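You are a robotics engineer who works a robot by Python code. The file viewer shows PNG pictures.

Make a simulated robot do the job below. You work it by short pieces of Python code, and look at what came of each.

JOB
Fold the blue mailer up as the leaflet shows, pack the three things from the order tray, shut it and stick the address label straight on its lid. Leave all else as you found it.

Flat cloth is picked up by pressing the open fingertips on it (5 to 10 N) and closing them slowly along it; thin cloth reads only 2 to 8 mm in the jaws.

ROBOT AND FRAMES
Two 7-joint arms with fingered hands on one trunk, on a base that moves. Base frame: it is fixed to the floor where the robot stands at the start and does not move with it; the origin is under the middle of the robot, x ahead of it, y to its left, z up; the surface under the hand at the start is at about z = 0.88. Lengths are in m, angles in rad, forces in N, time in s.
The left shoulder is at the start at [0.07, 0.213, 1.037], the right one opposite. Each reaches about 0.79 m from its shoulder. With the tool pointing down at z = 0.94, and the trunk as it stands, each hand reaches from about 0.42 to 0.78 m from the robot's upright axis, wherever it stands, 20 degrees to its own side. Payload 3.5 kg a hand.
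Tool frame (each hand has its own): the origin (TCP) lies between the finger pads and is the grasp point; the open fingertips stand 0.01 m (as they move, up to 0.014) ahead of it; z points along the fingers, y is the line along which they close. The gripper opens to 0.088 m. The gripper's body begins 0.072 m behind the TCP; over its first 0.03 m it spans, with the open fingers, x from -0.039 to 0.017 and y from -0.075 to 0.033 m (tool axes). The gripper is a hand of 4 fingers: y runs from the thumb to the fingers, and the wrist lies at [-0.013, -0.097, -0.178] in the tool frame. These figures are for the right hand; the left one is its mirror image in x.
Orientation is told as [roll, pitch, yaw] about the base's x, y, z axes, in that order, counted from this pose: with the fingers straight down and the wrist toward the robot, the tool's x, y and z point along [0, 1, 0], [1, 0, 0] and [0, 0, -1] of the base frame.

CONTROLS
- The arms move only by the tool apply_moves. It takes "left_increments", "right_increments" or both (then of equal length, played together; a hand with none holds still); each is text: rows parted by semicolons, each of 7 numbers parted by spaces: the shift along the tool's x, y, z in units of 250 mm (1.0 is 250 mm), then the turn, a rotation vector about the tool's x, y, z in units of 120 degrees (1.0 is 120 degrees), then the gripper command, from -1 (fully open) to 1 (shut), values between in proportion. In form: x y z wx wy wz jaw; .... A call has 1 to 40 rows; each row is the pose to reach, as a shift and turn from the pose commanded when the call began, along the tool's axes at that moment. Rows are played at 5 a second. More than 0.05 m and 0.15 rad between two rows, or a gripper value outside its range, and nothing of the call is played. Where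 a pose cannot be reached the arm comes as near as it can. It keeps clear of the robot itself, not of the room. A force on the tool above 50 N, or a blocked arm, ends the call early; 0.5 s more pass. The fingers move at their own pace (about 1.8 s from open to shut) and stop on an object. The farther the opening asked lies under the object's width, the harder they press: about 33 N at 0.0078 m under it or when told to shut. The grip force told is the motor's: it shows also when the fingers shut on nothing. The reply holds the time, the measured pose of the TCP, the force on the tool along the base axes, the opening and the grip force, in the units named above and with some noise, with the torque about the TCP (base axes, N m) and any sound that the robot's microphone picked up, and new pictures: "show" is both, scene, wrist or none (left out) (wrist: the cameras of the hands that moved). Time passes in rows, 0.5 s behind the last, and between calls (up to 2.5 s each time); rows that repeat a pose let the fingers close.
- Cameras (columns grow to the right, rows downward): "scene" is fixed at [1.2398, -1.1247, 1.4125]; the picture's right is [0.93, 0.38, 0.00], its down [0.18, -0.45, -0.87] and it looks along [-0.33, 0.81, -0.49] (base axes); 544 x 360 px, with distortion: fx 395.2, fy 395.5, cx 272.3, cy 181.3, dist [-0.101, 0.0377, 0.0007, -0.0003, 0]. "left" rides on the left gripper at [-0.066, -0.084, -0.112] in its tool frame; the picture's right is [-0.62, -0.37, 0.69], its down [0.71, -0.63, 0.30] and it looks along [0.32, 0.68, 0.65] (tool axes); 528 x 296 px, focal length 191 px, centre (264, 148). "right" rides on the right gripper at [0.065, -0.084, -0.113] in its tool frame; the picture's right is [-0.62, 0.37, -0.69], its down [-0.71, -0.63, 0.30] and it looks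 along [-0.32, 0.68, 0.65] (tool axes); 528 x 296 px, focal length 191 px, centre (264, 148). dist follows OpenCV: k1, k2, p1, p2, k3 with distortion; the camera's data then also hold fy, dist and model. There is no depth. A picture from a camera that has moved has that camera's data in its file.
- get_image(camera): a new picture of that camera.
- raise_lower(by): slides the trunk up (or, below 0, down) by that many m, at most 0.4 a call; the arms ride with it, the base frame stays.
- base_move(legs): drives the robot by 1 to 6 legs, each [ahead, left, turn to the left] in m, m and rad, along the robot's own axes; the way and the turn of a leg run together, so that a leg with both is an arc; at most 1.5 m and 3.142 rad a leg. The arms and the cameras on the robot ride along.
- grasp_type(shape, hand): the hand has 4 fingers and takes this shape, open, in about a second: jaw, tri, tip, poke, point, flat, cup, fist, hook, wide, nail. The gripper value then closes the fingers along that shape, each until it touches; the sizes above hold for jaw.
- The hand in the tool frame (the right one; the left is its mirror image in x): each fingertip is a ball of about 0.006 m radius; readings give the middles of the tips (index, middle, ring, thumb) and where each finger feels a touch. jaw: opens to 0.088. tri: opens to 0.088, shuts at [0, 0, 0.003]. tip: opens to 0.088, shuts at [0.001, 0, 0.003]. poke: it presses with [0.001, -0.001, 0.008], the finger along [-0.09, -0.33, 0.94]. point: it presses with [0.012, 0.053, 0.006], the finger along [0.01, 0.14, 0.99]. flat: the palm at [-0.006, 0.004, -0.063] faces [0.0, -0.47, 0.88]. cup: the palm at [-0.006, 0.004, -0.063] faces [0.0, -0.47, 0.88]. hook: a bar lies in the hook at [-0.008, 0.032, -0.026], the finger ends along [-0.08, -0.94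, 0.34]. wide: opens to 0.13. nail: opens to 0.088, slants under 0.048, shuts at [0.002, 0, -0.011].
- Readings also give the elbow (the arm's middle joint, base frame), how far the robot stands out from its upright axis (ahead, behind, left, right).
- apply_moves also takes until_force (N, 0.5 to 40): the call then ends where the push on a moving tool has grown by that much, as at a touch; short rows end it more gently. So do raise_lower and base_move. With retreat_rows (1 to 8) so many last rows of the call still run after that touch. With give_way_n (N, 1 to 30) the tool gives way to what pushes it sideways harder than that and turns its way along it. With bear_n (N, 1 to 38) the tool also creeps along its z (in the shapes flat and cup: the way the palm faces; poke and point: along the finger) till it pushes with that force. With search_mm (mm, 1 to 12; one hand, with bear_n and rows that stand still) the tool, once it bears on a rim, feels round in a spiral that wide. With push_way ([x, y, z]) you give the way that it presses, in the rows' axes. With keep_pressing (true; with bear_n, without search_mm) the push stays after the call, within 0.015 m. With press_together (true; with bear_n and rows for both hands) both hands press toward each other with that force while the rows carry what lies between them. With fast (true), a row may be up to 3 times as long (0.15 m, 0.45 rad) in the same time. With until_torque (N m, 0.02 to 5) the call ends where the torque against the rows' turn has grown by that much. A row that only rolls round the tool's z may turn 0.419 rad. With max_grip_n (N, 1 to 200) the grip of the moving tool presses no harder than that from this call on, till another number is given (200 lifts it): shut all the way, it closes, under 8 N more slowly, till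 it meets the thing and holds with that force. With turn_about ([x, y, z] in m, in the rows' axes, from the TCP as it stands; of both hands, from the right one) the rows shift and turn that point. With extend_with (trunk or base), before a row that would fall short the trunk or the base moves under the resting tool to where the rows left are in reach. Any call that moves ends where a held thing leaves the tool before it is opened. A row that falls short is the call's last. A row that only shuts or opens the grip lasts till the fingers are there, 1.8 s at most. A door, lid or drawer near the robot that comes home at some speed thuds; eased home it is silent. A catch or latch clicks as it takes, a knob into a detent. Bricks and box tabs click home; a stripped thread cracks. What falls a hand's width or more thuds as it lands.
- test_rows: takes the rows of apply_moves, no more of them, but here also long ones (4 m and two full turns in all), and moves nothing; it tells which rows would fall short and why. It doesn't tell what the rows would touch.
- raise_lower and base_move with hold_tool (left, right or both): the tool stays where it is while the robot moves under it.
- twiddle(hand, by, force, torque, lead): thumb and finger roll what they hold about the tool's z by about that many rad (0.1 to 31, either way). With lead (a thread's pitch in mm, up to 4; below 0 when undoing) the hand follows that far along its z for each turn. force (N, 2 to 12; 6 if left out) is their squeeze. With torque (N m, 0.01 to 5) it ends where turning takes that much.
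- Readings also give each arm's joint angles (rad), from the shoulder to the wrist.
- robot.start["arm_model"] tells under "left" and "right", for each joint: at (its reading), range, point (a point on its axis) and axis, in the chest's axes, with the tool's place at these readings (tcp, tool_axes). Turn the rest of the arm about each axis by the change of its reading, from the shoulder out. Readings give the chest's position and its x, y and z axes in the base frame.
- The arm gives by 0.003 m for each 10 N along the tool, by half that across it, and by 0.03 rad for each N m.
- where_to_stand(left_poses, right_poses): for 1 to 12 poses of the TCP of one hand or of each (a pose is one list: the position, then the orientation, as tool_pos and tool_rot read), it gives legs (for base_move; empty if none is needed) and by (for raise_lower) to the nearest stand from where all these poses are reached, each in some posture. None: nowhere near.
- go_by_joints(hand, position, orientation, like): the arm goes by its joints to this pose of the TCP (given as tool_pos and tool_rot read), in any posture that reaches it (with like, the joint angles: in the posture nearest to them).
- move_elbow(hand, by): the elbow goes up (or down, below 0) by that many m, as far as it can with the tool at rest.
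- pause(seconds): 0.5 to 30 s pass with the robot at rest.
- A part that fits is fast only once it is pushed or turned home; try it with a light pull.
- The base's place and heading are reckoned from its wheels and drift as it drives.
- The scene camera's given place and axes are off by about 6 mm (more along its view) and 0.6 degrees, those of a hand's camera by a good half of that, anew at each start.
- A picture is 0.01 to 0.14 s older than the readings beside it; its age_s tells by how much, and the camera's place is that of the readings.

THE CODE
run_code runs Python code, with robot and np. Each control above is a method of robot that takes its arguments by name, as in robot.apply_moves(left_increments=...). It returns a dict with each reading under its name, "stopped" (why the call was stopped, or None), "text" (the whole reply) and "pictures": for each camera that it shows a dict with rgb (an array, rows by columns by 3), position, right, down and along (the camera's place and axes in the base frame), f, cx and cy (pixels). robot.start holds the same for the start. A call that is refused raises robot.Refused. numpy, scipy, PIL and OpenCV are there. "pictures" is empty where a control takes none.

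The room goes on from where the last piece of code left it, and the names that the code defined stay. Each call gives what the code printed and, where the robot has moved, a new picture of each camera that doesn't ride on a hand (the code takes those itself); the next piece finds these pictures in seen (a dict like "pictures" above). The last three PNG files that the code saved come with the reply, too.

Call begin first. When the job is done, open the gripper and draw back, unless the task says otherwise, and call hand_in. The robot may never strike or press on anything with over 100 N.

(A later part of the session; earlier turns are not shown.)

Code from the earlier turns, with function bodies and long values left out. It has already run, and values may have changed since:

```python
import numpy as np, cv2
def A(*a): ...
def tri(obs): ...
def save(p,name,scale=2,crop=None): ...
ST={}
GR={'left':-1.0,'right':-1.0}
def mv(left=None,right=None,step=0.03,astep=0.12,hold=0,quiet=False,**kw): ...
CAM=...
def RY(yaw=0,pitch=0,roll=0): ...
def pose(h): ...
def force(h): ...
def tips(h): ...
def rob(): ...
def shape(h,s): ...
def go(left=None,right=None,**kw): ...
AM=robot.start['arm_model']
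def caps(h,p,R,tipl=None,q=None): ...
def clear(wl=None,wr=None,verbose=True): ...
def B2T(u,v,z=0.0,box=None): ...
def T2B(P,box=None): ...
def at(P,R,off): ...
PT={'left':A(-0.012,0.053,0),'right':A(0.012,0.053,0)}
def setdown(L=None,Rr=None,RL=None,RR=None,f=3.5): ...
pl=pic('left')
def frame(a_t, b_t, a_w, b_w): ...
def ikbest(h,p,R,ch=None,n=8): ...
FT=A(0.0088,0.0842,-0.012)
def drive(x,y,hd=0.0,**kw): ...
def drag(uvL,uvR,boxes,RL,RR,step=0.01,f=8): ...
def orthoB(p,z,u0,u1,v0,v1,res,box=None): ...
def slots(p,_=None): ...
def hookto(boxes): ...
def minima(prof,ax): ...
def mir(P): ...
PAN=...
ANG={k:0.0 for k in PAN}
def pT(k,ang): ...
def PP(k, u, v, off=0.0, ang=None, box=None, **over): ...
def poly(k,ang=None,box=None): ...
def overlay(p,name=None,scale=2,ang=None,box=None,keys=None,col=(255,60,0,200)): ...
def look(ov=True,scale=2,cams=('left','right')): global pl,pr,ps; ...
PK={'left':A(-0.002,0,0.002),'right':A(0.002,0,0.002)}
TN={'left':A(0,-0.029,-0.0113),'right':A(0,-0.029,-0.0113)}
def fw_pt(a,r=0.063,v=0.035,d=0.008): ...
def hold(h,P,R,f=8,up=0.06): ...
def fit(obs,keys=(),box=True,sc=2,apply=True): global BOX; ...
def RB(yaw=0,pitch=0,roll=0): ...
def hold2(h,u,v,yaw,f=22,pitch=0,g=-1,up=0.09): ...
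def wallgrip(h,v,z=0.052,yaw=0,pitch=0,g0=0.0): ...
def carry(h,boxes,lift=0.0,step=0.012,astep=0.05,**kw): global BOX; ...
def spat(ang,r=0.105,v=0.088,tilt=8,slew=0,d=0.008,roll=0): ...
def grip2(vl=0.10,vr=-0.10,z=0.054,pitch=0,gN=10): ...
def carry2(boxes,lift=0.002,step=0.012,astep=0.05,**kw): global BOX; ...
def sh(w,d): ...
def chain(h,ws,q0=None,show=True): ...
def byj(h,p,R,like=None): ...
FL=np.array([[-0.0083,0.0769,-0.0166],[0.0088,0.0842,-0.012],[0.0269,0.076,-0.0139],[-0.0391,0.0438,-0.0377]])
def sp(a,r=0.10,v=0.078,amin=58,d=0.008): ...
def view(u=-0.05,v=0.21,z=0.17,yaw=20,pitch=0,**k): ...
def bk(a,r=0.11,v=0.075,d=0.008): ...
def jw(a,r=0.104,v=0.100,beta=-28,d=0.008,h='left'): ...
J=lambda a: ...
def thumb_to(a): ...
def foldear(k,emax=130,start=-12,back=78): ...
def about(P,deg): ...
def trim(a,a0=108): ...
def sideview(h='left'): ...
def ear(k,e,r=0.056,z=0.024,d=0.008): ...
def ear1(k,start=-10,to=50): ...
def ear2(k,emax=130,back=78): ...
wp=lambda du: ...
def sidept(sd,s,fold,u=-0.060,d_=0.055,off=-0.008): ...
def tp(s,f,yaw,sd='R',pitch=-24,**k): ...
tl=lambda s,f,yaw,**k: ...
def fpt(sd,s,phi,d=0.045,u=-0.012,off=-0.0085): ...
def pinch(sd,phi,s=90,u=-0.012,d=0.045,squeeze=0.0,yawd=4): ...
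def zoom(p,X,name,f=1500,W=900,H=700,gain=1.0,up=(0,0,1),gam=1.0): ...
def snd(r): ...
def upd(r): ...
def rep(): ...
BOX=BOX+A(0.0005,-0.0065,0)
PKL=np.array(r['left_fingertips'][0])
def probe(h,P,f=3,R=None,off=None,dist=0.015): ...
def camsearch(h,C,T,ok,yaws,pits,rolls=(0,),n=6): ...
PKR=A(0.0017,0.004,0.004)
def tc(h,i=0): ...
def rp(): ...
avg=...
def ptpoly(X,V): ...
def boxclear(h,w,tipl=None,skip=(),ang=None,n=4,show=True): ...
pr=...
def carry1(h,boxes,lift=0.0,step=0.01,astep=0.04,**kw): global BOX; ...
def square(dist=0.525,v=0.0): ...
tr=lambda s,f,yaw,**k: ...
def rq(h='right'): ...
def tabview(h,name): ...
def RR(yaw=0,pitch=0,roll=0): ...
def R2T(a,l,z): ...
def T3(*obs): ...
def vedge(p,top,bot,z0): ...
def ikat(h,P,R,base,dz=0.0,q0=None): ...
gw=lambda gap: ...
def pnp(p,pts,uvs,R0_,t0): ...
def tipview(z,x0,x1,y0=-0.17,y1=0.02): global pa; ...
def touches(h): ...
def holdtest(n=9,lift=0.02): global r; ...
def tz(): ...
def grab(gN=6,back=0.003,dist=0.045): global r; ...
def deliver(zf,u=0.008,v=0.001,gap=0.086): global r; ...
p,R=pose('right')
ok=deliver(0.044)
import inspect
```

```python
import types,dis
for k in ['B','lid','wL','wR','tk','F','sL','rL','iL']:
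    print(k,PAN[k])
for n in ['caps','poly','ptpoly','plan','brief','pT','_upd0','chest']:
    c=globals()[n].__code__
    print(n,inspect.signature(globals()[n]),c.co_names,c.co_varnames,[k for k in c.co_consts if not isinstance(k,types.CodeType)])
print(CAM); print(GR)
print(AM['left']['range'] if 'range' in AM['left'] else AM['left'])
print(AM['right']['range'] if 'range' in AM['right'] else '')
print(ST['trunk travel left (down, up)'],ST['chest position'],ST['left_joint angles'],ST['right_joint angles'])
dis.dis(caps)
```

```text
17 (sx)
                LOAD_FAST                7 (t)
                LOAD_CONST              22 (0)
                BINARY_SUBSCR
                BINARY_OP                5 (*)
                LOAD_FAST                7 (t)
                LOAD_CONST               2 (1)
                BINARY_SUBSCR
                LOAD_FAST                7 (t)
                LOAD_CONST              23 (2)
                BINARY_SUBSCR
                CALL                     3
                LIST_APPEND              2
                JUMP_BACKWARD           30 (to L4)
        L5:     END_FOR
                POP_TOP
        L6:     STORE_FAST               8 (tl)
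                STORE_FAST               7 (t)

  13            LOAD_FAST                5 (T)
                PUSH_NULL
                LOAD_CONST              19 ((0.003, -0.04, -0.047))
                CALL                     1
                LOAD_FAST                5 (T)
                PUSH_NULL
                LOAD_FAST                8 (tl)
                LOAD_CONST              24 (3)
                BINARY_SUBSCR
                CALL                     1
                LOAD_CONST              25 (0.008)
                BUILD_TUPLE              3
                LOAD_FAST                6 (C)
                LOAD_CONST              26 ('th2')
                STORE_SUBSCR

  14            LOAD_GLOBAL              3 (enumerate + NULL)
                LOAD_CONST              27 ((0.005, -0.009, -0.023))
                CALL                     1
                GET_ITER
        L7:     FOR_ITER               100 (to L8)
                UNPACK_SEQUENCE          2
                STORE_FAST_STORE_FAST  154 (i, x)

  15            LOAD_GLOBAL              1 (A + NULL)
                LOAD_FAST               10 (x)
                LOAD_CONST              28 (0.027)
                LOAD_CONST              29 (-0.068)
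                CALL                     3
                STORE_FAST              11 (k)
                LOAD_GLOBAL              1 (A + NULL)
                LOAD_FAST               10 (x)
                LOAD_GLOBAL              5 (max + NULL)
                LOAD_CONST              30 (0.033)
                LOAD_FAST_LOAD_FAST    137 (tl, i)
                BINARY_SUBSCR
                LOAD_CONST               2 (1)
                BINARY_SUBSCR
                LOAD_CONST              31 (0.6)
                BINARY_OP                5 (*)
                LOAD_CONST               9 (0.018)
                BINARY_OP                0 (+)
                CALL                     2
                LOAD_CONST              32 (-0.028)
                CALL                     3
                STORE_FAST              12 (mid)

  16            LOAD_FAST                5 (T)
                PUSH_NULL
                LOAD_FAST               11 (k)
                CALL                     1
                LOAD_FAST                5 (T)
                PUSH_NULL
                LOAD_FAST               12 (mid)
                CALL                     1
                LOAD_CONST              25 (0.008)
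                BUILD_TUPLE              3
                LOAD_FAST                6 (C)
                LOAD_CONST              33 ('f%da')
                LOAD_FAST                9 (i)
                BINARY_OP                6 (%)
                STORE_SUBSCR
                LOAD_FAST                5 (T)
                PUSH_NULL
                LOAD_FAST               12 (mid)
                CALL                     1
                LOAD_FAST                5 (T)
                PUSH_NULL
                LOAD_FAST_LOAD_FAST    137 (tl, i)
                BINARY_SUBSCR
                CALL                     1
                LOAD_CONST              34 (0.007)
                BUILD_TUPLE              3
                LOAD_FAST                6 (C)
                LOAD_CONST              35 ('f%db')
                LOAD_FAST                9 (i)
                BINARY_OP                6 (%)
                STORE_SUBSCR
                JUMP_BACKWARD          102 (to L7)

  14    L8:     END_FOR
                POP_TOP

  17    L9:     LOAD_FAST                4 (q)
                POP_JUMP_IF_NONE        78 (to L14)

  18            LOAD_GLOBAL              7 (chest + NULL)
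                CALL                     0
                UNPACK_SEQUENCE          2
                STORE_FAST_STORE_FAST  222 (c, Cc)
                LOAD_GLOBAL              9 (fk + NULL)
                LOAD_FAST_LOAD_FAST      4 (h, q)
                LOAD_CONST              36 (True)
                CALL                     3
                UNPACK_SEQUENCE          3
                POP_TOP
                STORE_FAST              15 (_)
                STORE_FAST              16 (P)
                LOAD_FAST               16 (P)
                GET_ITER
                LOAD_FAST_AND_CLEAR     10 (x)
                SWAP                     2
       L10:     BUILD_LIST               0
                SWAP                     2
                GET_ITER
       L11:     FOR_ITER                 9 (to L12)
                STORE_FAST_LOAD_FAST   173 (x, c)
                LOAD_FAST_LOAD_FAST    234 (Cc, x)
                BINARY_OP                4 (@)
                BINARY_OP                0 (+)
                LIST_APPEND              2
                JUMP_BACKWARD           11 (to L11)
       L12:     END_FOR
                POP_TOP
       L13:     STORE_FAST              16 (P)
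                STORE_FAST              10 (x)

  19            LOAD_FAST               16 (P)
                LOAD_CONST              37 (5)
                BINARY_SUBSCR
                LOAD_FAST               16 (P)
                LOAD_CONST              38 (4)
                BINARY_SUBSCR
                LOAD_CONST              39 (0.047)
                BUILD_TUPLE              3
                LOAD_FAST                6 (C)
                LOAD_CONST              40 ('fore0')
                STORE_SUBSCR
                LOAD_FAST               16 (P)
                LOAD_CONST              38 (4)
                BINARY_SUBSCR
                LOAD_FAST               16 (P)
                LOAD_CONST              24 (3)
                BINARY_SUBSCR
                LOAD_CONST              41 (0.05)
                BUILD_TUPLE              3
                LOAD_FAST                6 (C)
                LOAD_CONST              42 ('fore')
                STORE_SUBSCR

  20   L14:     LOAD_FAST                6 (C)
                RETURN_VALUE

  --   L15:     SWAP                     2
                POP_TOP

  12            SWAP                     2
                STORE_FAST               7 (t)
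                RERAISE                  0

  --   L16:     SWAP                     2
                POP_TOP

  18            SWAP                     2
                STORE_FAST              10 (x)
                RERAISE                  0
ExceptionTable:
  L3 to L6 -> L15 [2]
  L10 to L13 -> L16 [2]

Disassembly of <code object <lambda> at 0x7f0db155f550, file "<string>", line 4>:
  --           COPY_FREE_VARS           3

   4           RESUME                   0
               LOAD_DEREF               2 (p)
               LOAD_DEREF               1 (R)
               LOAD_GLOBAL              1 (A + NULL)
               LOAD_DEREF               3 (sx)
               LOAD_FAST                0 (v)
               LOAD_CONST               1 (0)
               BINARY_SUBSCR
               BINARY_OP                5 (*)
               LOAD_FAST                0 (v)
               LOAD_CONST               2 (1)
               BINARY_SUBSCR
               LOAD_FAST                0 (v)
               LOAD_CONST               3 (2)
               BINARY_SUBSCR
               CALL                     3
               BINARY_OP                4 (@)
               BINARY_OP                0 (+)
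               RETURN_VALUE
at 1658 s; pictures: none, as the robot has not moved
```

```python
for k in ['B','lid','wL','wR','tk','F','sL','rL','iL']:
    print(k,PAN[k])
print(CAM); print(GR)
print(AM['left'])
print(ST['trunk travel left (down, up)'],ST['chest position'],ST['left_joint angles'],ST['right_joint angles'])
C=caps('right',np.zeros(3),np.eye(3),np.array(ST['right_fingertips']))
for k,v in C.items(): print(k,v)
print(ST['right_fingertips'],ST['left_fingertips'])
```

```text
B ('floor', (0.077, 0), (0, -1), [(0.077, -0.1143), (0.077, 0.1143), (0.149, 0.1143), (0.149, -0.1143)])
lid ('B', (0.149, 0), (0, -1), [(0.149, -0.106), (0.149, 0.106), (0.296, 0.106), (0.296, -0.106)])
wL ('lid', (0, 0.106), (1, 0), [(0.151, 0.106), (0.155, 0.124), (0.166, 0.139), (0.187, 0.156), (0.217, 0.172), (0.274, 0.172), (0.292, 0.106)])
wR ('lid', (0, -0.106), (-1, 0), [(0.151, -0.106), (0.155, -0.124), (0.166, -0.139), (0.187, -0.156), (0.217, -0.172), (0.274, -0.172), (0.292, -0.106)])
tk ('lid', (0.296, 0), (0, -1), [(0.296, -0.102), (0.296, 0.102), (0.345, 0.102), (0.358, 0.096), (0.363, 0.083), (0.363, -0.083), (0.358, -0.096), (0.345, -0.102)])
F ('floor', (-0.075, 0), (0, 1), [(-0.075, -0.1143), (-0.075, 0.1143), (-0.149, 0.1143), (-0.149, 0.011), (-0.141, 0.007), (-0.139, 0), (-0.141, -0.007), (-0.149, -0.011), (-0.149, -0.1143)])
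sL ('floor', (0, 0.118), (1, 0), [(-0.077, 0.118), (-0.077, 0.191), (0.077, 0.191), (0.077, 0.118)])
rL ('sL', (0, 0.191), (1, 0), [(-0.073, 0.191), (-0.073, 0.198), (0.073, 0.198), (0.073, 0.191)])
iL ('rL', (0, 0.198), (1, 0), [(-0.073, 0.198), (-0.071, 0.268), (0.071, 0.268), (0.073, 0.198)])
{'left': (array([-0.066, -0.084, -0.112]), array([[-0.62, -0.37,  0.69],
       [ 0.71, -0.63,  0.3 ],
       [ 0.32,  0.68,  0.65]])), 'right': (array([ 0.065, -0.084, -0.113]), array([[-0.62,  0.37, -0.69],
       [-0.71, -0.63,  0.3 ],
       [-0.32,  0.68,  0.65]]))}
{'left': -1.0, 'right': -0.9545454545454546}
{'at': [2.80701, -0.10594, 0.4756, 1.35001, 0.48293, -0.78487, 0.00489], 'range': [[-1.15192, 2.96706], [-0.40143, 2.56563], [-2.56563, 2.56563], [0.03491, 2.51327], [-1.46608, 1.46608], [-2.00713, 2.00713], [-3.00197, 3.00197]], 'point': [[0.0674, 0.1462, 0.0002], [0.0674, 0.2137, 0.0002], [0.0961, 0.2044, 0.0834], [0.1869, 0.1695, 0.2679], [0.3849, 0.0658, 0.2697], [0.4565, 0.0656, 0.2599], [0.4898, 0.0655, 0.2161]], 'axis': [[0.0, -1.0, 0.0008], [-0.9453, 0.0003, 0.3261], [-0.3243, 0.1051, -0.9401], [0.4636, 0.884, -0.0611], [0.1357, -0.0027, 0.9907], [-0.0039, -1.0, -0.0022], [-0.6049, 0.0006, 0.7963]], 'slides': [False, False, False, False, False, False, False], 'tcp': [0.5541, 0.0528, 0.0824], 'tool_axes': [[0.0, 1.0, -0.0008], [1.0, 0.0, 0.0039], [0.0039, -0.0008, -1.0]]}
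[-0.744, 0.096] [0.1612, 0.0476, 1.1802] [2.88, 1.169, 1.059, 1.908, 1.372, -0.257, -0.976] [2.075, -0.25, 0.909, 1.459, 1.14, 0.024, 0.63]
cam (array([ 0.065, -0.084, -0.113]), array([ 0.055, -0.1  , -0.135]), 0.028)
brk (array([ 0.055, -0.1  , -0.135]), array([-0.012, -0.075, -0.148]), 0.018)
wrist (array([-0.012, -0.07 , -0.142]), array([-0.012, -0.097, -0.178]), 0.042)
palm1 (array([ 0.003,  0.02 , -0.073]), array([ 0.   , -0.05 , -0.115]), 0.017)
palm2 (array([-0.022,  0.02 , -0.073]), array([-0.022, -0.05 , -0.115]), 0.017)
th1 (array([ 0.005, -0.02 , -0.09 ]), array([ 0.003, -0.04 , -0.047]), 0.014)
th2 (array([ 0.003, -0.04 , -0.047]), array([-0.0003, -0.0486,  0.0012]), 0.008)
f0a (array([ 0.005,  0.027, -0.068]), array([ 0.005 ,  0.0469, -0.028 ]), 0.008)
f0b (array([ 0.005 ,  0.0469, -0.028 ]), array([0.0055, 0.0481, 0.0032]), 0.007)
f1a (array([-0.009,  0.027, -0.068]), array([-0.009 ,  0.0472, -0.028 ]), 0.008)
f1b (array([-0.009 ,  0.0472, -0.028 ]), array([-0.0089,  0.0486,  0.0033]), 0.007)
f2a (array([-0.023,  0.027, -0.068]), array([-0.023 ,  0.0473, -0.028 ]), 0.008)
f2b (array([-0.023 ,  0.0473, -0.028 ]), array([-0.0234,  0.0489,  0.001 ]), 0.007)
[[0.0055, 0.0481, 0.0032], [-0.0089, 0.0486, 0.0033], [-0.0234, 0.0489, 0.001], [-0.0003, -0.0486, 0.0012]] [[-0.0047, 0.048, 0.0024], [0.0102, 0.0503, 0.0033], [0.0229, 0.0499, 0.0001], [0.0, -0.0502, 0.001]]
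at 1658 s; pictures: none, as the robot has not moved
```

```python
go(right=[(B2T(-0.01,0.0,0.13),RB(0,0,0),-1),(B2T(-0.04,-0.02,0.22),RB(0,0,0),-1)])
print(ikat('right',*pose('right'),rob(),0.155), ST['right_joint angles'])
def stand(dist,v=0):
    P=B2T(-dist,v); return (P[0],P[1],BOX[2])
SG={'left':1,'right':-1}
WN={'left':'wL','right':'wR'}
def wingw(h,a,pit=-45,s=0.10,r=0.054,d=0.008,yaw=90,**k):
    sg=SG[h]
    P=PP(WN[h],0.149+s,sg*(0.106+r),-d,**{WN[h]:a},**k)
    R=RB(-sg*yaw,pit,0)
    return (at(P,R,PT[h]),R)
print(T2B(PP('wL',0.249,0.16,-0.008)),T2B(PP('wL',0.249,0.16,-0.008,wL=90)),T2B(PP('tk',0.296,0)),T2B(PP('tk',0.363,0)))
print(RB(-90,-45,0)[:,2], RB(-90,45,0)[:,2])
for dist in (0.42,0.47,0.52):
  for dz in (0.0,0.08,0.16,0.24):
    out=[]
    b=stand(dist)
    out.append(ikat('right',B2T(0.096,0.07,0.228),RB(0,0,0),b,dz)[1])
    for pit in (-30,-45,-60):
        out.append(max(ikat('left',*wingw('left',a,pit),b,dz)[1] for a in (0,100)))
    print(dist,dz,np.round(out,3))
```

```text
t=1659.6 stop=None
  right p=[0.5166 0.4039 1.1015] rpy=[-0.3 -0.1  7.5] F=[-0.9  0.1  0.8] gap=0.0854 g=0.1
(array([ 2.4389, -0.2671,  1.0445,  1.4493,  1.3145, -0.3791,  0.4681]), np.float64(1.1384183986665373e-07)) [2.454, -0.262, 1.063, 1.475, 1.321, -0.377, 0.483]
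[0.1    0.16   0.1716] [0.0382 0.114  0.1771] [ 0.0961 -0.      0.2192] [ 0.1019 -0.      0.2859]
[ 0.0931 -0.701  -0.7071] [-0.0931  0.701  -0.7071]
Traceback (most recent call last):
  File "code212", line 20, in <module>
    out.append(max(ikat('left',*wingw('left',a,pit),b,dz)[1] for a in (0,100)))
               ~~~^^^^^^^^^^^^^^^^^^^^^^^^^^^^^^^^^^^^^^^^^^^^^^^^^^^^^^^^^^^^
  File "code212", line 20, in <genexpr>
    out.append(max(ikat('left',*wingw('left',a,pit),b,dz)[1] for a in (0,100)))
                   ~~~~^^^^^^^^^^^^^^^^^^^^^^^^^^^^^^^^^^
  File "code181", line 9, in ikat
    s,e=ik(h,Rz.T@(np.array(P)-c),Rz.T@R,q0=q,ch=(0,0,0),margin=0.06)
                   ~~~~~~~~^^^
ValueError: setting an array element with a sequence. The requested array has an inhomogeneous shape after 2 dimensions. The detected shape was (2, 3) + inhomogeneous part.
at 1660 s; pictures: scene
```

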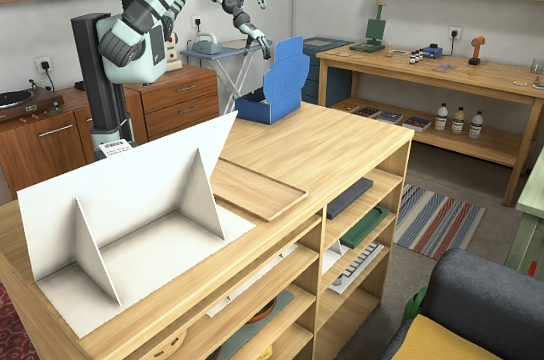

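```python
print(at(np.zeros(3),np.eye(3),PT['left']))
def wingw(h,a,pit=-45,s=0.10,r=0.054,d=0.008,yaw=90,**k):
    sg=SG[h]
    P=PP(WN[h],0.149+s,sg*(0.106+r),-d,**{WN[h]:a},**k)
    R=RB(-sg*yaw,pit,0)
    return (P-R@PT[h],R)
for dist in (0.42,0.47,0.52):
  for dz in (0.0,0.08,0.16,0.24):
    out=[]
    b=stand(dist)
    out.append(ikat('right',B2T(0.096,0.07,0.228),RB(0,0,0),b,dz)[1])
    for pit in (-30,-45,-60):
        out.append(max(ikat('left',*wingw('left',a,pit),b,dz)[1] for a in (0,100)))
    print(dist,dz,np.round(out,3))
```

```text
(array([ 0.012, -0.053,  0.   ]), array([[1., 0., 0.],
       [0., 1., 0.],
       [0., 0., 1.]]))
0.42 0.0 [0. 0. 0. 0.]
0.42 0.08 [0. 0. 0. 0.]
0.42 0.16 [0. 0. 0. 0.]
0.42 0.24 [0. 0. 0. 0.]
0.47 0.0 [0.01 0.   0.   0.  ]
0.47 0.08 [0. 0. 0. 0.]
0.47 0.16 [0. 0. 0. 0.]
0.47 0.24 [0.    0.    0.    0.014]
0.52 0.0 [0.026 0.013 0.01  0.008]
0.52 0.08 [0.01  0.006 0.009 0.014]
0.52 0.16 [0.    0.008 0.016 0.026]
0.52 0.24 [0.    0.017 0.03  0.045]
at 1660 s; pictures: none, as the robot has not moved
```

```python
print(R2T(0.46,-0.2,1.25), pose('left')[0])
go(right=[(R2T(0.47,-0.08,1.22),RR(0,-10,0),-1),(R2T(0.47,-0.17,1.25),RR(0,-15,0),-1)],left=[(R2T(0.5,0.3,1.25),RR(-10,-10,0),-1),(R2T(0.48,0.25,1.25),RR(-10,-15,0),-1)])
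clear()
square(0.45)
print(rob(),stand(0.45))
look()
```

```text
[0.6265 0.1987 1.25  ] [0.3098 0.6195 1.2355]
t=1662.7 stop=None
  left p=[0.3769 0.5753 1.2489] rpy=[  0.2 -15.1  26.2] F=[-0.7  0.5  0.1] gap=0.0878 g=0.0
  right p=[0.6202 0.2286 1.2523] rpy=[  0.1 -14.9  36. ] F=[ 0.3 -0.4  0.1] gap=0.0854 g=0.1
left ik err 0.0000 q [ 2.8   1.    1.1   1.99  1.22 -0.15 -0.71] lowest 0.389 th1
right ik err 0.0000 q [ 2.84  0.66  1.08  2.05  1.21 -0.13 -0.23] lowest 0.392 th1
hand-hand [(np.float64(0.257), 'cam', 'cam'), (np.float64(0.278), 'cam', 'brk'), (np.float64(0.281), 'brk', 'cam')]
[[0.14201071287079764, 0.24224134479915227, 0.0], [0, 0, -0.4982034217158917]]
None [0.1108 0.3758 7.517 ]
[0.1108 0.3758 7.517 ] (np.float64(0.10893001396282864), np.float64(0.3685832810390302), np.float64(7.562653836020269))
at 1666 s; pictures: scene, left.png, right.png
```

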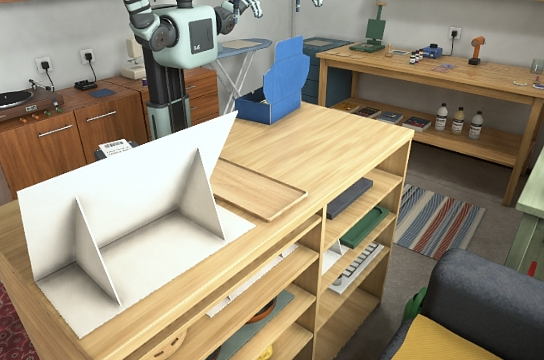

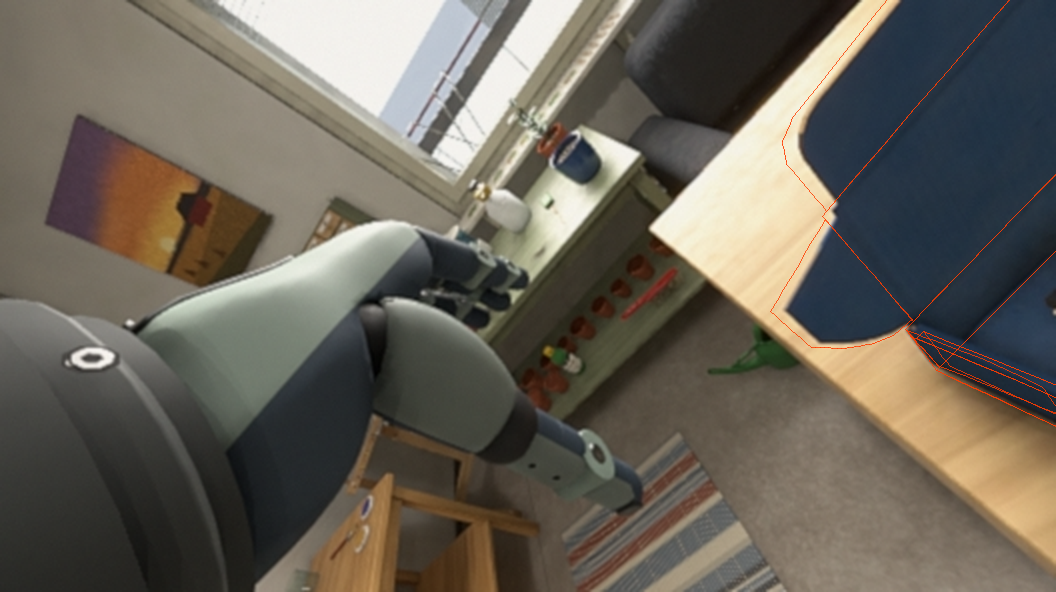

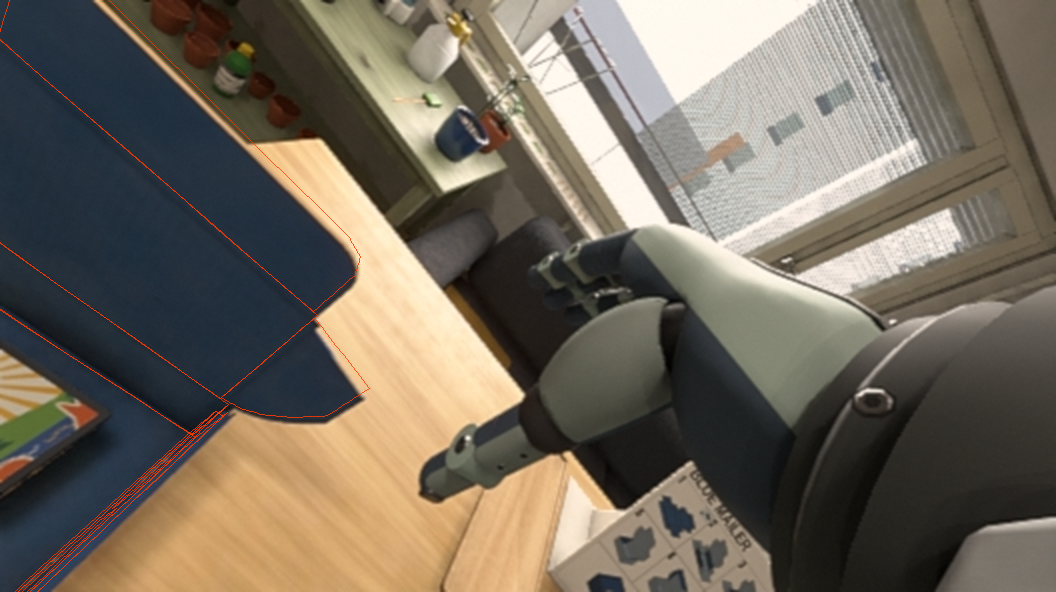

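```python
wl=(B2T(-0.02,0.25,0.25),RB(-40,-10,0),-1); wr=(B2T(-0.02,-0.25,0.25),RB(40,-10,0),-1)
clear(wl,wr)
go(left=[(B2T(0.0,0.27,0.33),RB(-25,-10,0),-1),wl],right=[(B2T(0.0,-0.26,0.34),RB(20,-10,0),-1),wr],hold=2)
look()
```

```text
left ik err 0.0000 q [ 2.66  1.33  1.01  2.18  1.01 -0.31 -1.22] lowest 0.275 th1
right ik err 0.0000 q [ 2.74  1.35  0.92  2.16  1.01 -0.33 -1.26] lowest 0.275 th1
hand-hand [(np.float64(0.418), 'f0b', 'f0b'), (np.float64(0.421), 'f0b', 'f0a'), (np.float64(0.422), 'f0a', 'f0b')]
t=1669.3 stop=None
  left p=[0.5017 0.6719 1.13  ] rpy=[ -0.1 -10.1 -32.4] F=[-1.  -0.1  1.8] gap=0.0878 g=0.0
  right p=[0.5645 0.1782 1.1294] rpy=[  0.  -10.   47.3] F=[ 0.4 -0.4  0.6] gap=0.0854 g=0.0
at 1669 s; pictures: scene, left.png, right.png
```

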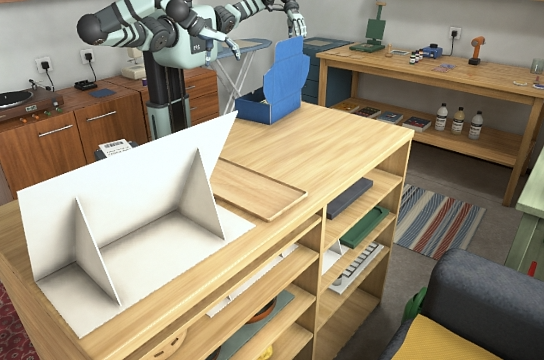

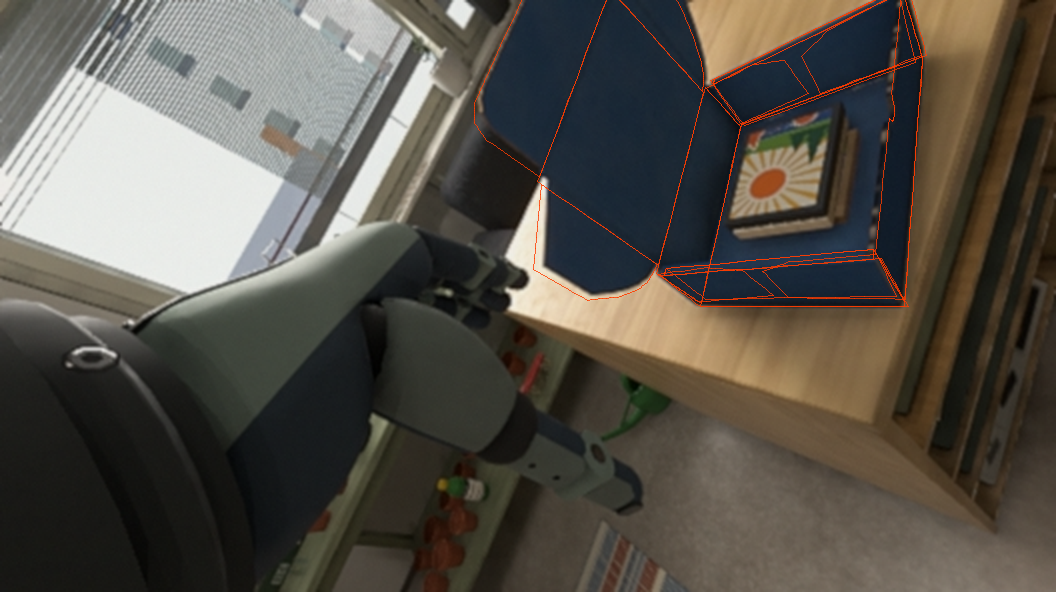

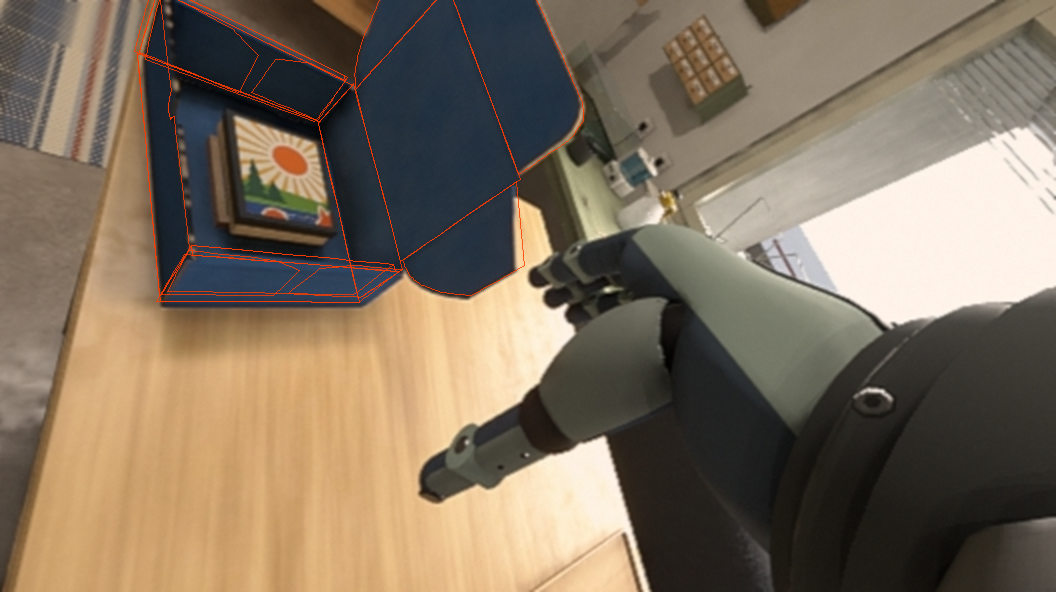

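```python
obs=[(pl,'lid',0.294,0.106,546,180),(pl,'wL',0.217,0.172,592,293),(pl,'lid',0.149,0.106,658,263),(pl,'lid',0.149,-0.106,707,85),(pl,'sL',-0.077,0.191,905,304),(pl,'sL',0.077,0.191,700,304),
(pr,'lid',0.294,-0.106,516,183),(pr,'wR',0.217,-0.172,470,298),(pr,'lid',0.149,-0.106,403,268),(pr,'sR',-0.077,-0.191,161,305),(pr,'sR',0.077,-0.191,362,305),(pr,'lid',0.149,0.106,355,85)]
fit(obs,keys=('lid',))
print(BOX,ANG['lid'])
overlay(pl,'left.png');overlay(pr,'right.png')
shape('left','point')
print(ST['left_fingertips'],ST['left_shape'])
```

```text
box [0.5458 0.4234 7.4757] {'lid': np.float64(-2.7)} res [ -0.9  -0.5   1.2   1.7   5.1  -0.8   3.1   0.7  -0.5 -25.8 -14.7 -16.1   0.3   0.2  -1.8   0.6  -5.1  -2.3   0.7 -23.9  14.3 -15.5  -3.9   1.5]
[0.5458 0.4234 7.4757] -2.7088256948311136
[[-0.0121, 0.057, -0.002], [0.0082, -0.0062, -0.0439], [0.0205, -0.0077, -0.0504], [-0.0161, 0.0267, -0.0219]] point
at 1671 s; pictures: scene, left.png, right.png
```

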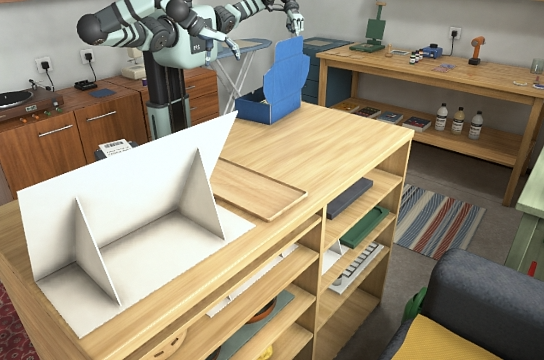

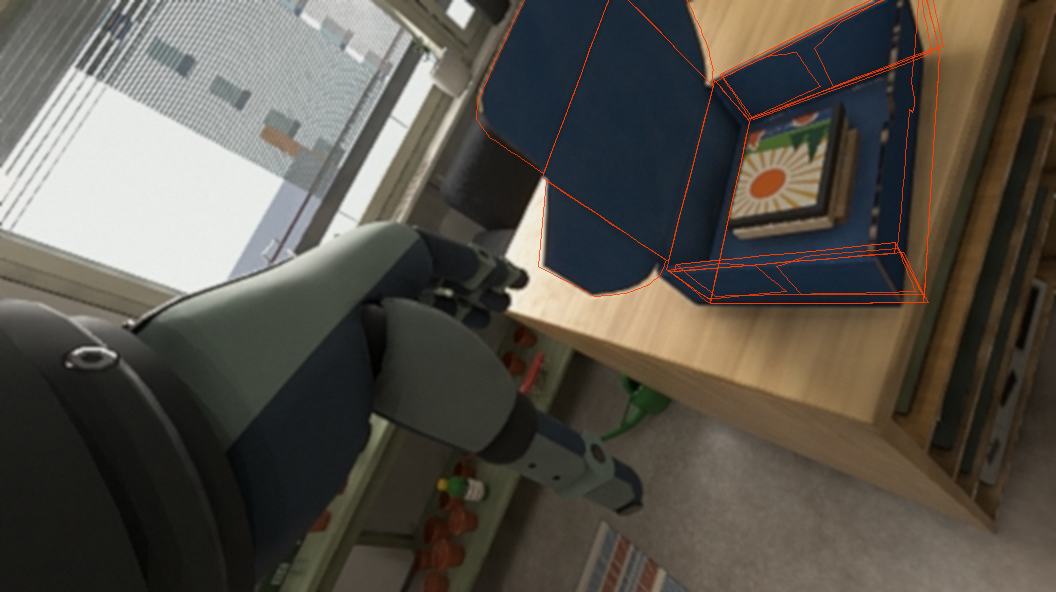

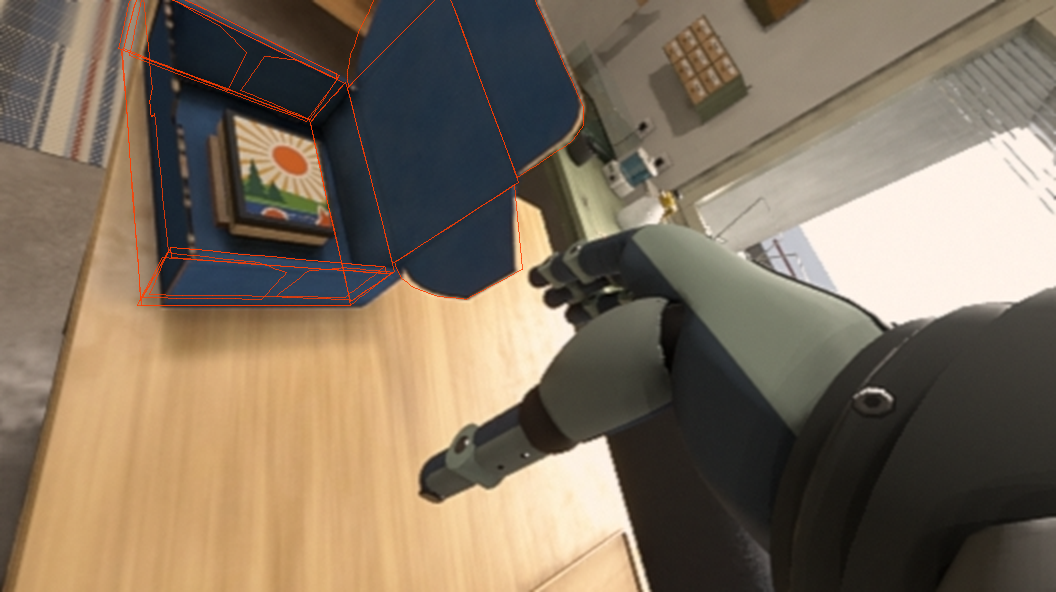

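```python
BOX[:]=[0.555,0.4278,7.56]; ANG['lid']=0
obs=[(pl,'lid',0.294,0.106,546,180),(pl,'wL',0.217,0.172,592,293),(pl,'lid',0.149,0.106,658,263),(pl,'lid',0.149,-0.106,707,85),(pl,'floor',-0.077,0.119,903,304),(pl,'floor',0.077,0.119,700,304),
(pr,'lid',0.294,-0.106,516,183),(pr,'wR',0.217,-0.172,470,298),(pr,'lid',0.149,-0.106,403,268),(pr,'floor',-0.077,-0.119,161,305),(pr,'floor',0.077,-0.119,362,305),(pr,'lid',0.149,0.106,355,85)]
fit(obs,keys=('lid',))
print(BOX,ANG['lid'])
overlay(pl,'left.png');overlay(pr,'right.png')
print(T2B(tri([(pl,273,90),(pr,258,91.5)])) if False else '')
```

```text
box [0.5569 0.4247 7.4335] {'lid': np.float64(2.9)} res [-0.3 -1.5 -1.1  1.5 -0.1 -0.3 -1.9  3.   1.  -0.  -0.3  0.3 -0.3 -0.6  0.4  0.6 -0.1 -1.7 -0.9  0.9 -0.3  0.5  1.1  3.9]
[0.5569 0.4247 7.4335] 2.899689793498265
at 1671 s; pictures: left.png, right.png
```

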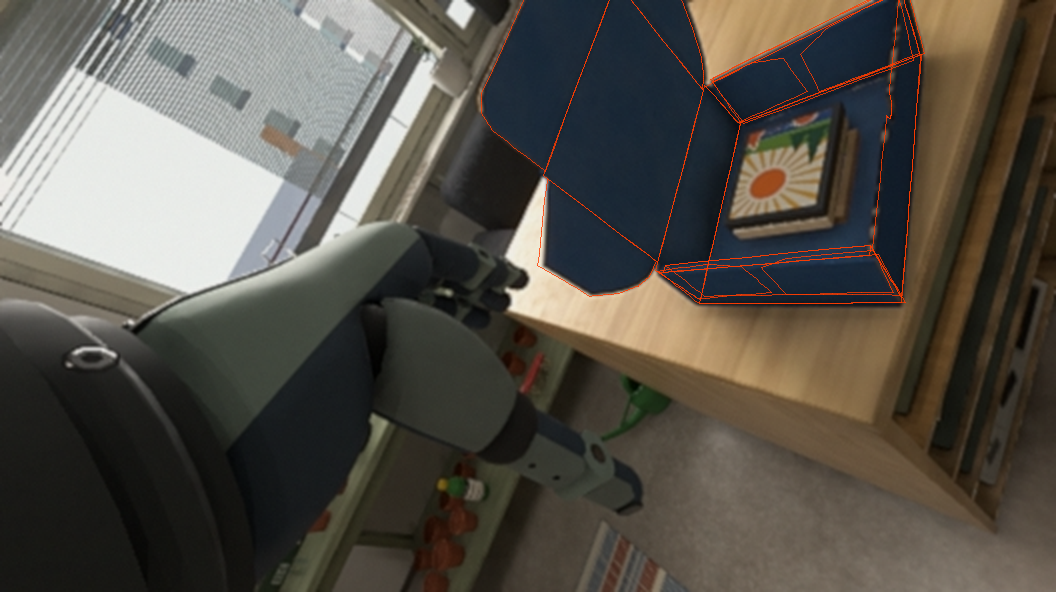

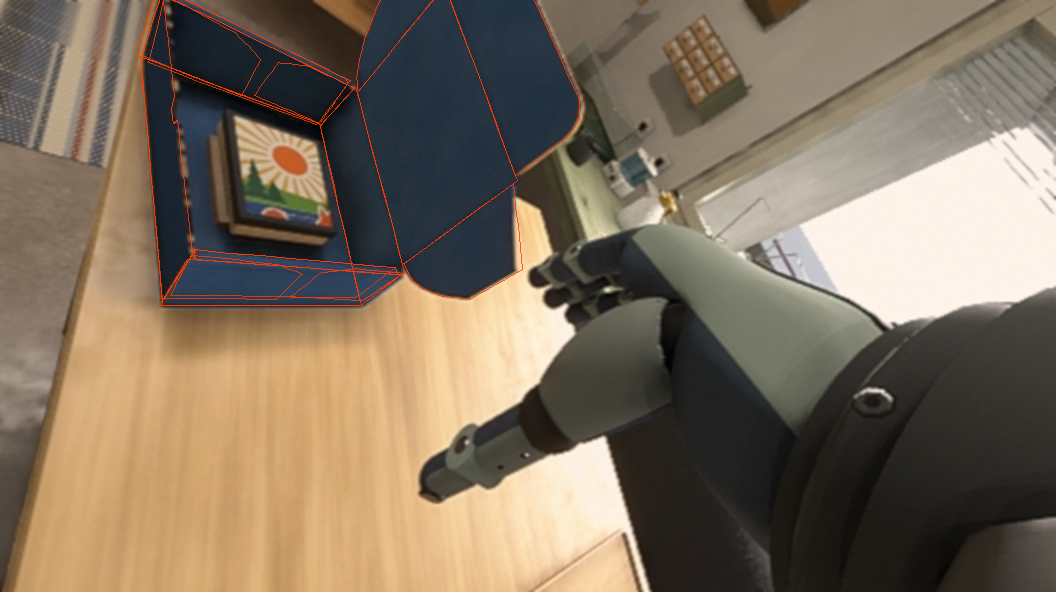

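```python
def holdw(v,s=0.017,up=0.0,g=-1,pit=2):
    P=PP('tk',0.296+s,v)+A(0,0,up)
    return (P,RB(0,pit,0),g)
print(T2B(holdw(0.065)[0]))
PT['left']=A(-0.012,0.057,-0.002); PT['right']=A(0.012,0.057,-0.002)
w0=wingw('left',0,-45,s=0.102,r=0.10,d=0.025)
w1=wingw('left',0,-45,s=0.102,r=0.052,d=0.022)
hw=holdw(0.065,up=0.08,g=-0.3)
clear(w1,holdw(0.065)); clear(wingw('left',100,-45,s=0.102,r=0.052),holdw(0.065))
boxclear('left',w1); boxclear('right',holdw(0.065))
go(right=[(B2T(0.0,-0.15,0.33),RB(15,-5,0),-0.6),hw],left=[(B2T(0.04,0.29,0.22),RB(-65,-25,0),-1),w0+(-1,)],hold=1)
go(right=[holdw(0.065,g=-0.3)],until_force=4,hold=1)
look()
```

```text
[0.0893 0.065  0.2366]
left ik err 0.0000 q [ 1.45  0.76  1.43  0.91  0.18 -1.39 -1.97] lowest 0.123 th1
right ik err 0.0000 q [ 2.26 -0.11  1.22  1.28  1.25 -0.18 -0.17] lowest 0.271 th1
hand-hand [(np.float64(0.096), 'f0b', 'f0b'), (np.float64(0.106), 'f0a', 'f0b'), (np.float64(0.107), 'f0b', 'f1b')]
left ik err 0.0000 q [ 1.52  0.99  1.29  1.51 -0.03 -1.03 -1.83] lowest 0.126 th1
right ik err 0.0000 q [ 2.26 -0.11  1.22  1.28  1.25 -0.18 -0.17] lowest 0.271 th1
hand-hand [(np.float64(0.057), 'f0b', 'th2'), (np.float64(0.061), 'f0a', 'th2'), (np.float64(0.081), 'f1a', 'th2')]
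left ik 0.000 [(0.015, 'f0b', 'wL'), (0.02, 'th2', 'wL'), (0.021, 'f0a', 'wL'), (0.04, 'f1a', 'wL')]
right ik 0.000 [(0.013, 'palm1', 'tk'), (0.013, 'palm2', 'tk'), (0.021, 'th1', 'tk'), (0.024, 'f0a', 'tk')]
t=1674.8 stop=None
  left p=[0.646  0.6855 1.0122] rpy=[ -0.4 -44.9 -82.4] F=[-0.8  0.4 -0.3] gap=0.0806 g=0.0
  right p=[0.6362 0.4996 1.1998] rpy=[-0.2  2.   7.9] F=[ 0.4  0.4 -0.1] gap=0.0605 g=0.1
t=1678.5 stop=None
  right p=[0.636  0.505  1.1163] rpy=[0.2 1.8 7.5] F=[-0.5  0.   0.4] gap=0.0605 g=0.0
at 1679 s; pictures: scene, left.png, right.png
```

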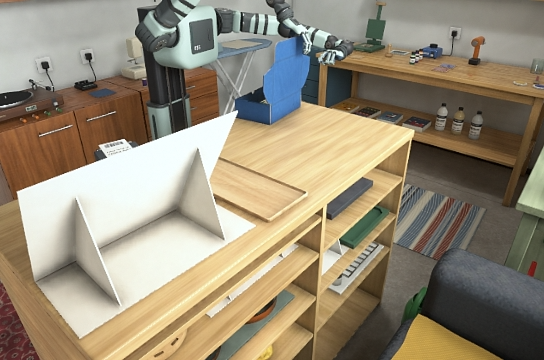

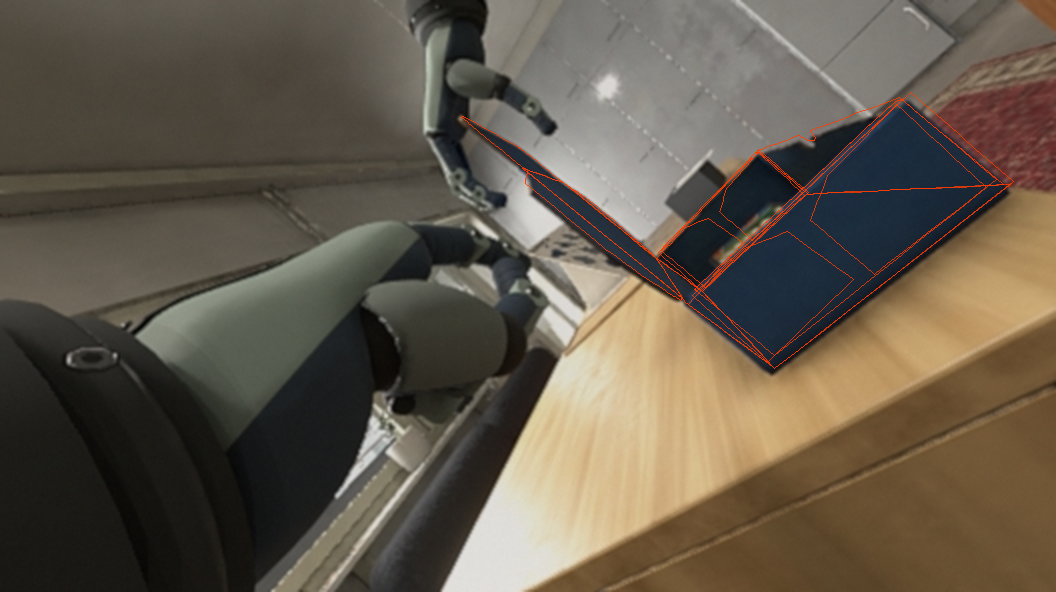

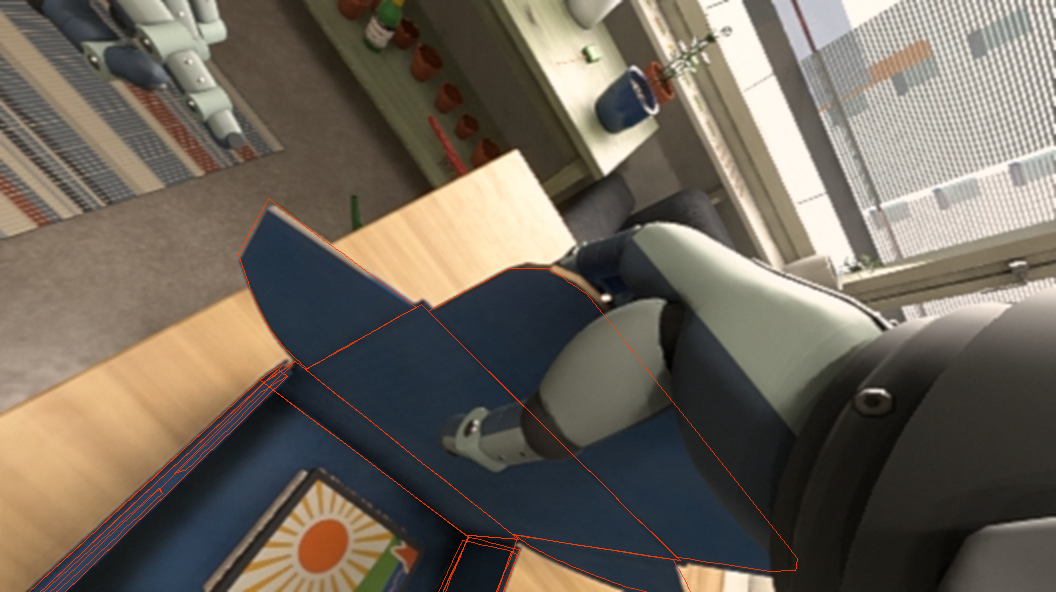

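```python
r=mv(right=[holdw(0.065,g=0.6),holdw(0.065,g=1)],max_grip_n=28,hold=4)
print(touches('right'),ST['right_fingertips'])
def ww(h,a,r_=0.052,d=0.008,pit=-45,s=0.102,**k): return wingw(h,a,pit,s=s,r=r_,d=d,**k)+(-1,)
go(left=[ww('left',0,d=0.022)],quiet=True)
for a in (0,15,30,45):
    r=mv(left=[ww('left',a)],step=0.005,quiet=True,hold=1)
    print(a,r['stopped'],force('left').round(1),force('right').round(1),np.round(ST['right_moment'],2),ST['right_finger_gap'],touches('left'))
look()
```

```text
t=1682.2 stop=None
  right p=[0.6384 0.499  1.1178] rpy=[-0.2  2.3  7.6] F=[ 0.2 -0.7  0.7] gap=0.0001 g=27.9
  | right_touch: [[0.0056, -0.0016, 0.0026], [-0.0104, -0.0023, 0.0025], [-0.0241, -0.0033, -0.0004], [-0.0004, -0.0051, 0.0019]]
[[0.636, 0.5043, 1.1152], [0.6374, 0.4884, 1.1154], [0.6383, 0.4747, 1.1184], [0.6333, 0.4979, 1.1161]] [[0.0055, 0.0018, 0.0022], [-0.0107, 0.0017, 0.0024], [-0.0241, 0.0007, 0.0005], [-0.0005, -0.0079, 0.0028]]
0 None [-0.6  0.3 -0.6] [ 0.3 -0.7  0.8] [0.02 0.   0.06] 0.0001 [[0.6235, 0.6061, 1.0587], None, None, None]
15 None [ 0.5  0.1 -0.7] [-1.4 -1.   1. ] [ 0.03 -0.03  0.11] 0.0001 [[0.6151, 0.5919, 1.05], None, None, None]
30 None [1.5 0.8 0.2] [-2.  -0.9 -0.7] [0.02 0.03 0.13] 0.0001 [[0.6026, 0.5812, 1.0513], None, None, None]
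45 None [2.3 0.9 1.5] [-2.  -1.8 -0.4] [0.03 0.01 0.19] 0.0001 [[0.5889, 0.5746, 1.0515], None, None, None]
at 1687 s; pictures: scene, left.png, right.png
```

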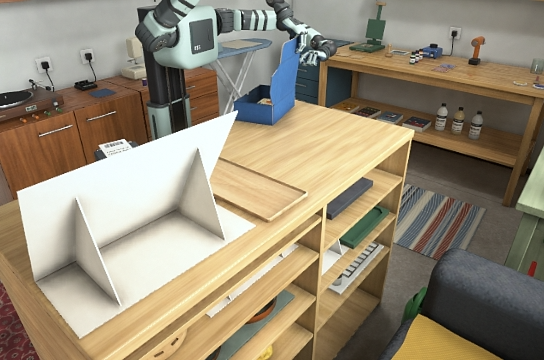

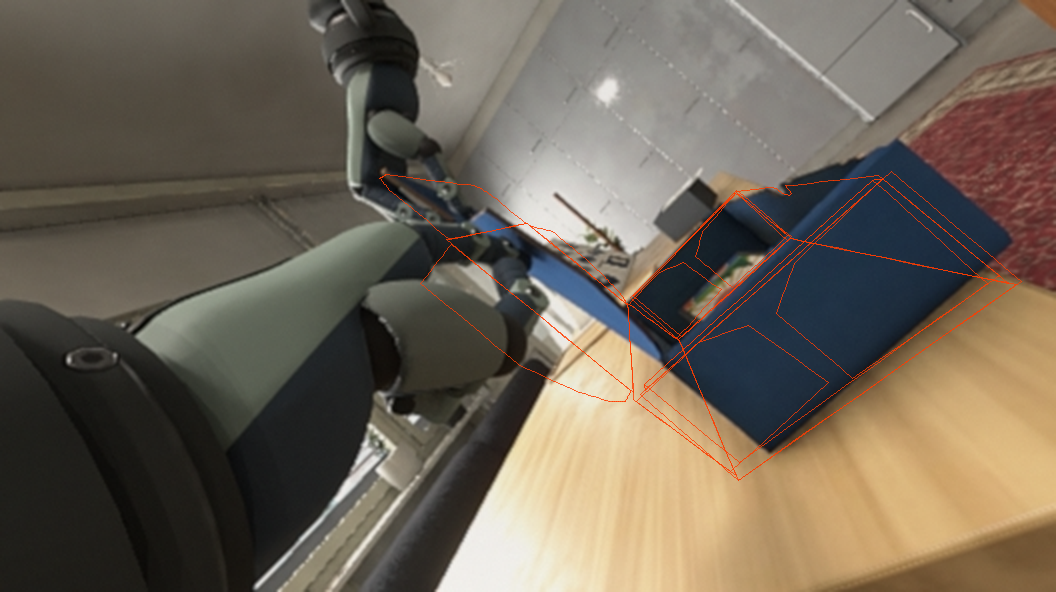

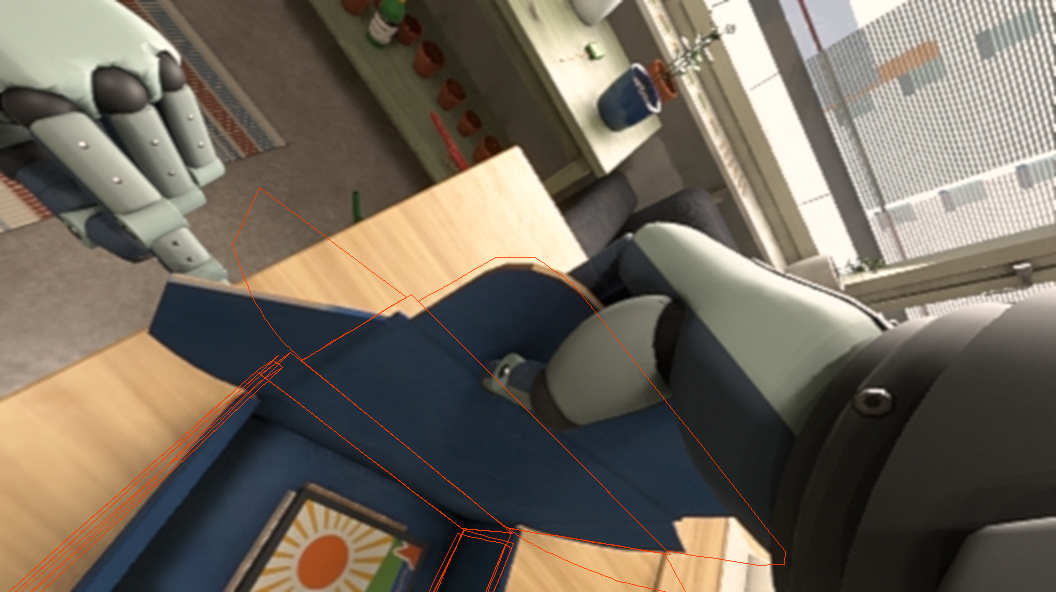

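```python
B0=BOX.copy(); ANG['wL']=35
obs=[(pl,'floor',0.077,0.119,768,450),(pl,'floor',-0.077,0.119,1010,240),(pl,'sL',-0.077,0.193,895,140),(pl,'lid',0.149,0.106,660,360),(pl,'lid',0.296,0.106,485,212),
(pr,'lid',0.149,0.106,255,392),(pr,'lid',0.149,-0.106,520,527),(pr,'lid',0.296,0.106,400,315),(pr,'lid',0.296,-0.104,677,550),(pr,'wL',0.269,0.171,168,279),(pr,'wL',0.217,0.172,150,328)]
fit(obs,keys=('lid','wL'))
print(T2B(B2T(0,0),B0),BOX-B0)
overlay(pl,'left.png');overlay(pr,'right.png')
```

```text
box [ 0.5508  0.4084 14.2126] {'lid': np.float64(2.0), 'wL': np.float64(16.3)} res [-0.3  0.1  4.  -0.8 -0.3 -1.8 -0.9  2.8 -8.6  1.7 13.8  0.6 -4.  -0.3 -4.5 11.2 -1.6 -2.1  0.   3.9  2.4 -0.6]
[-0.0082 -0.0154  0.    ] [-0.0061 -0.0163  6.7791]
at 1687 s; pictures: left.png, right.png
```

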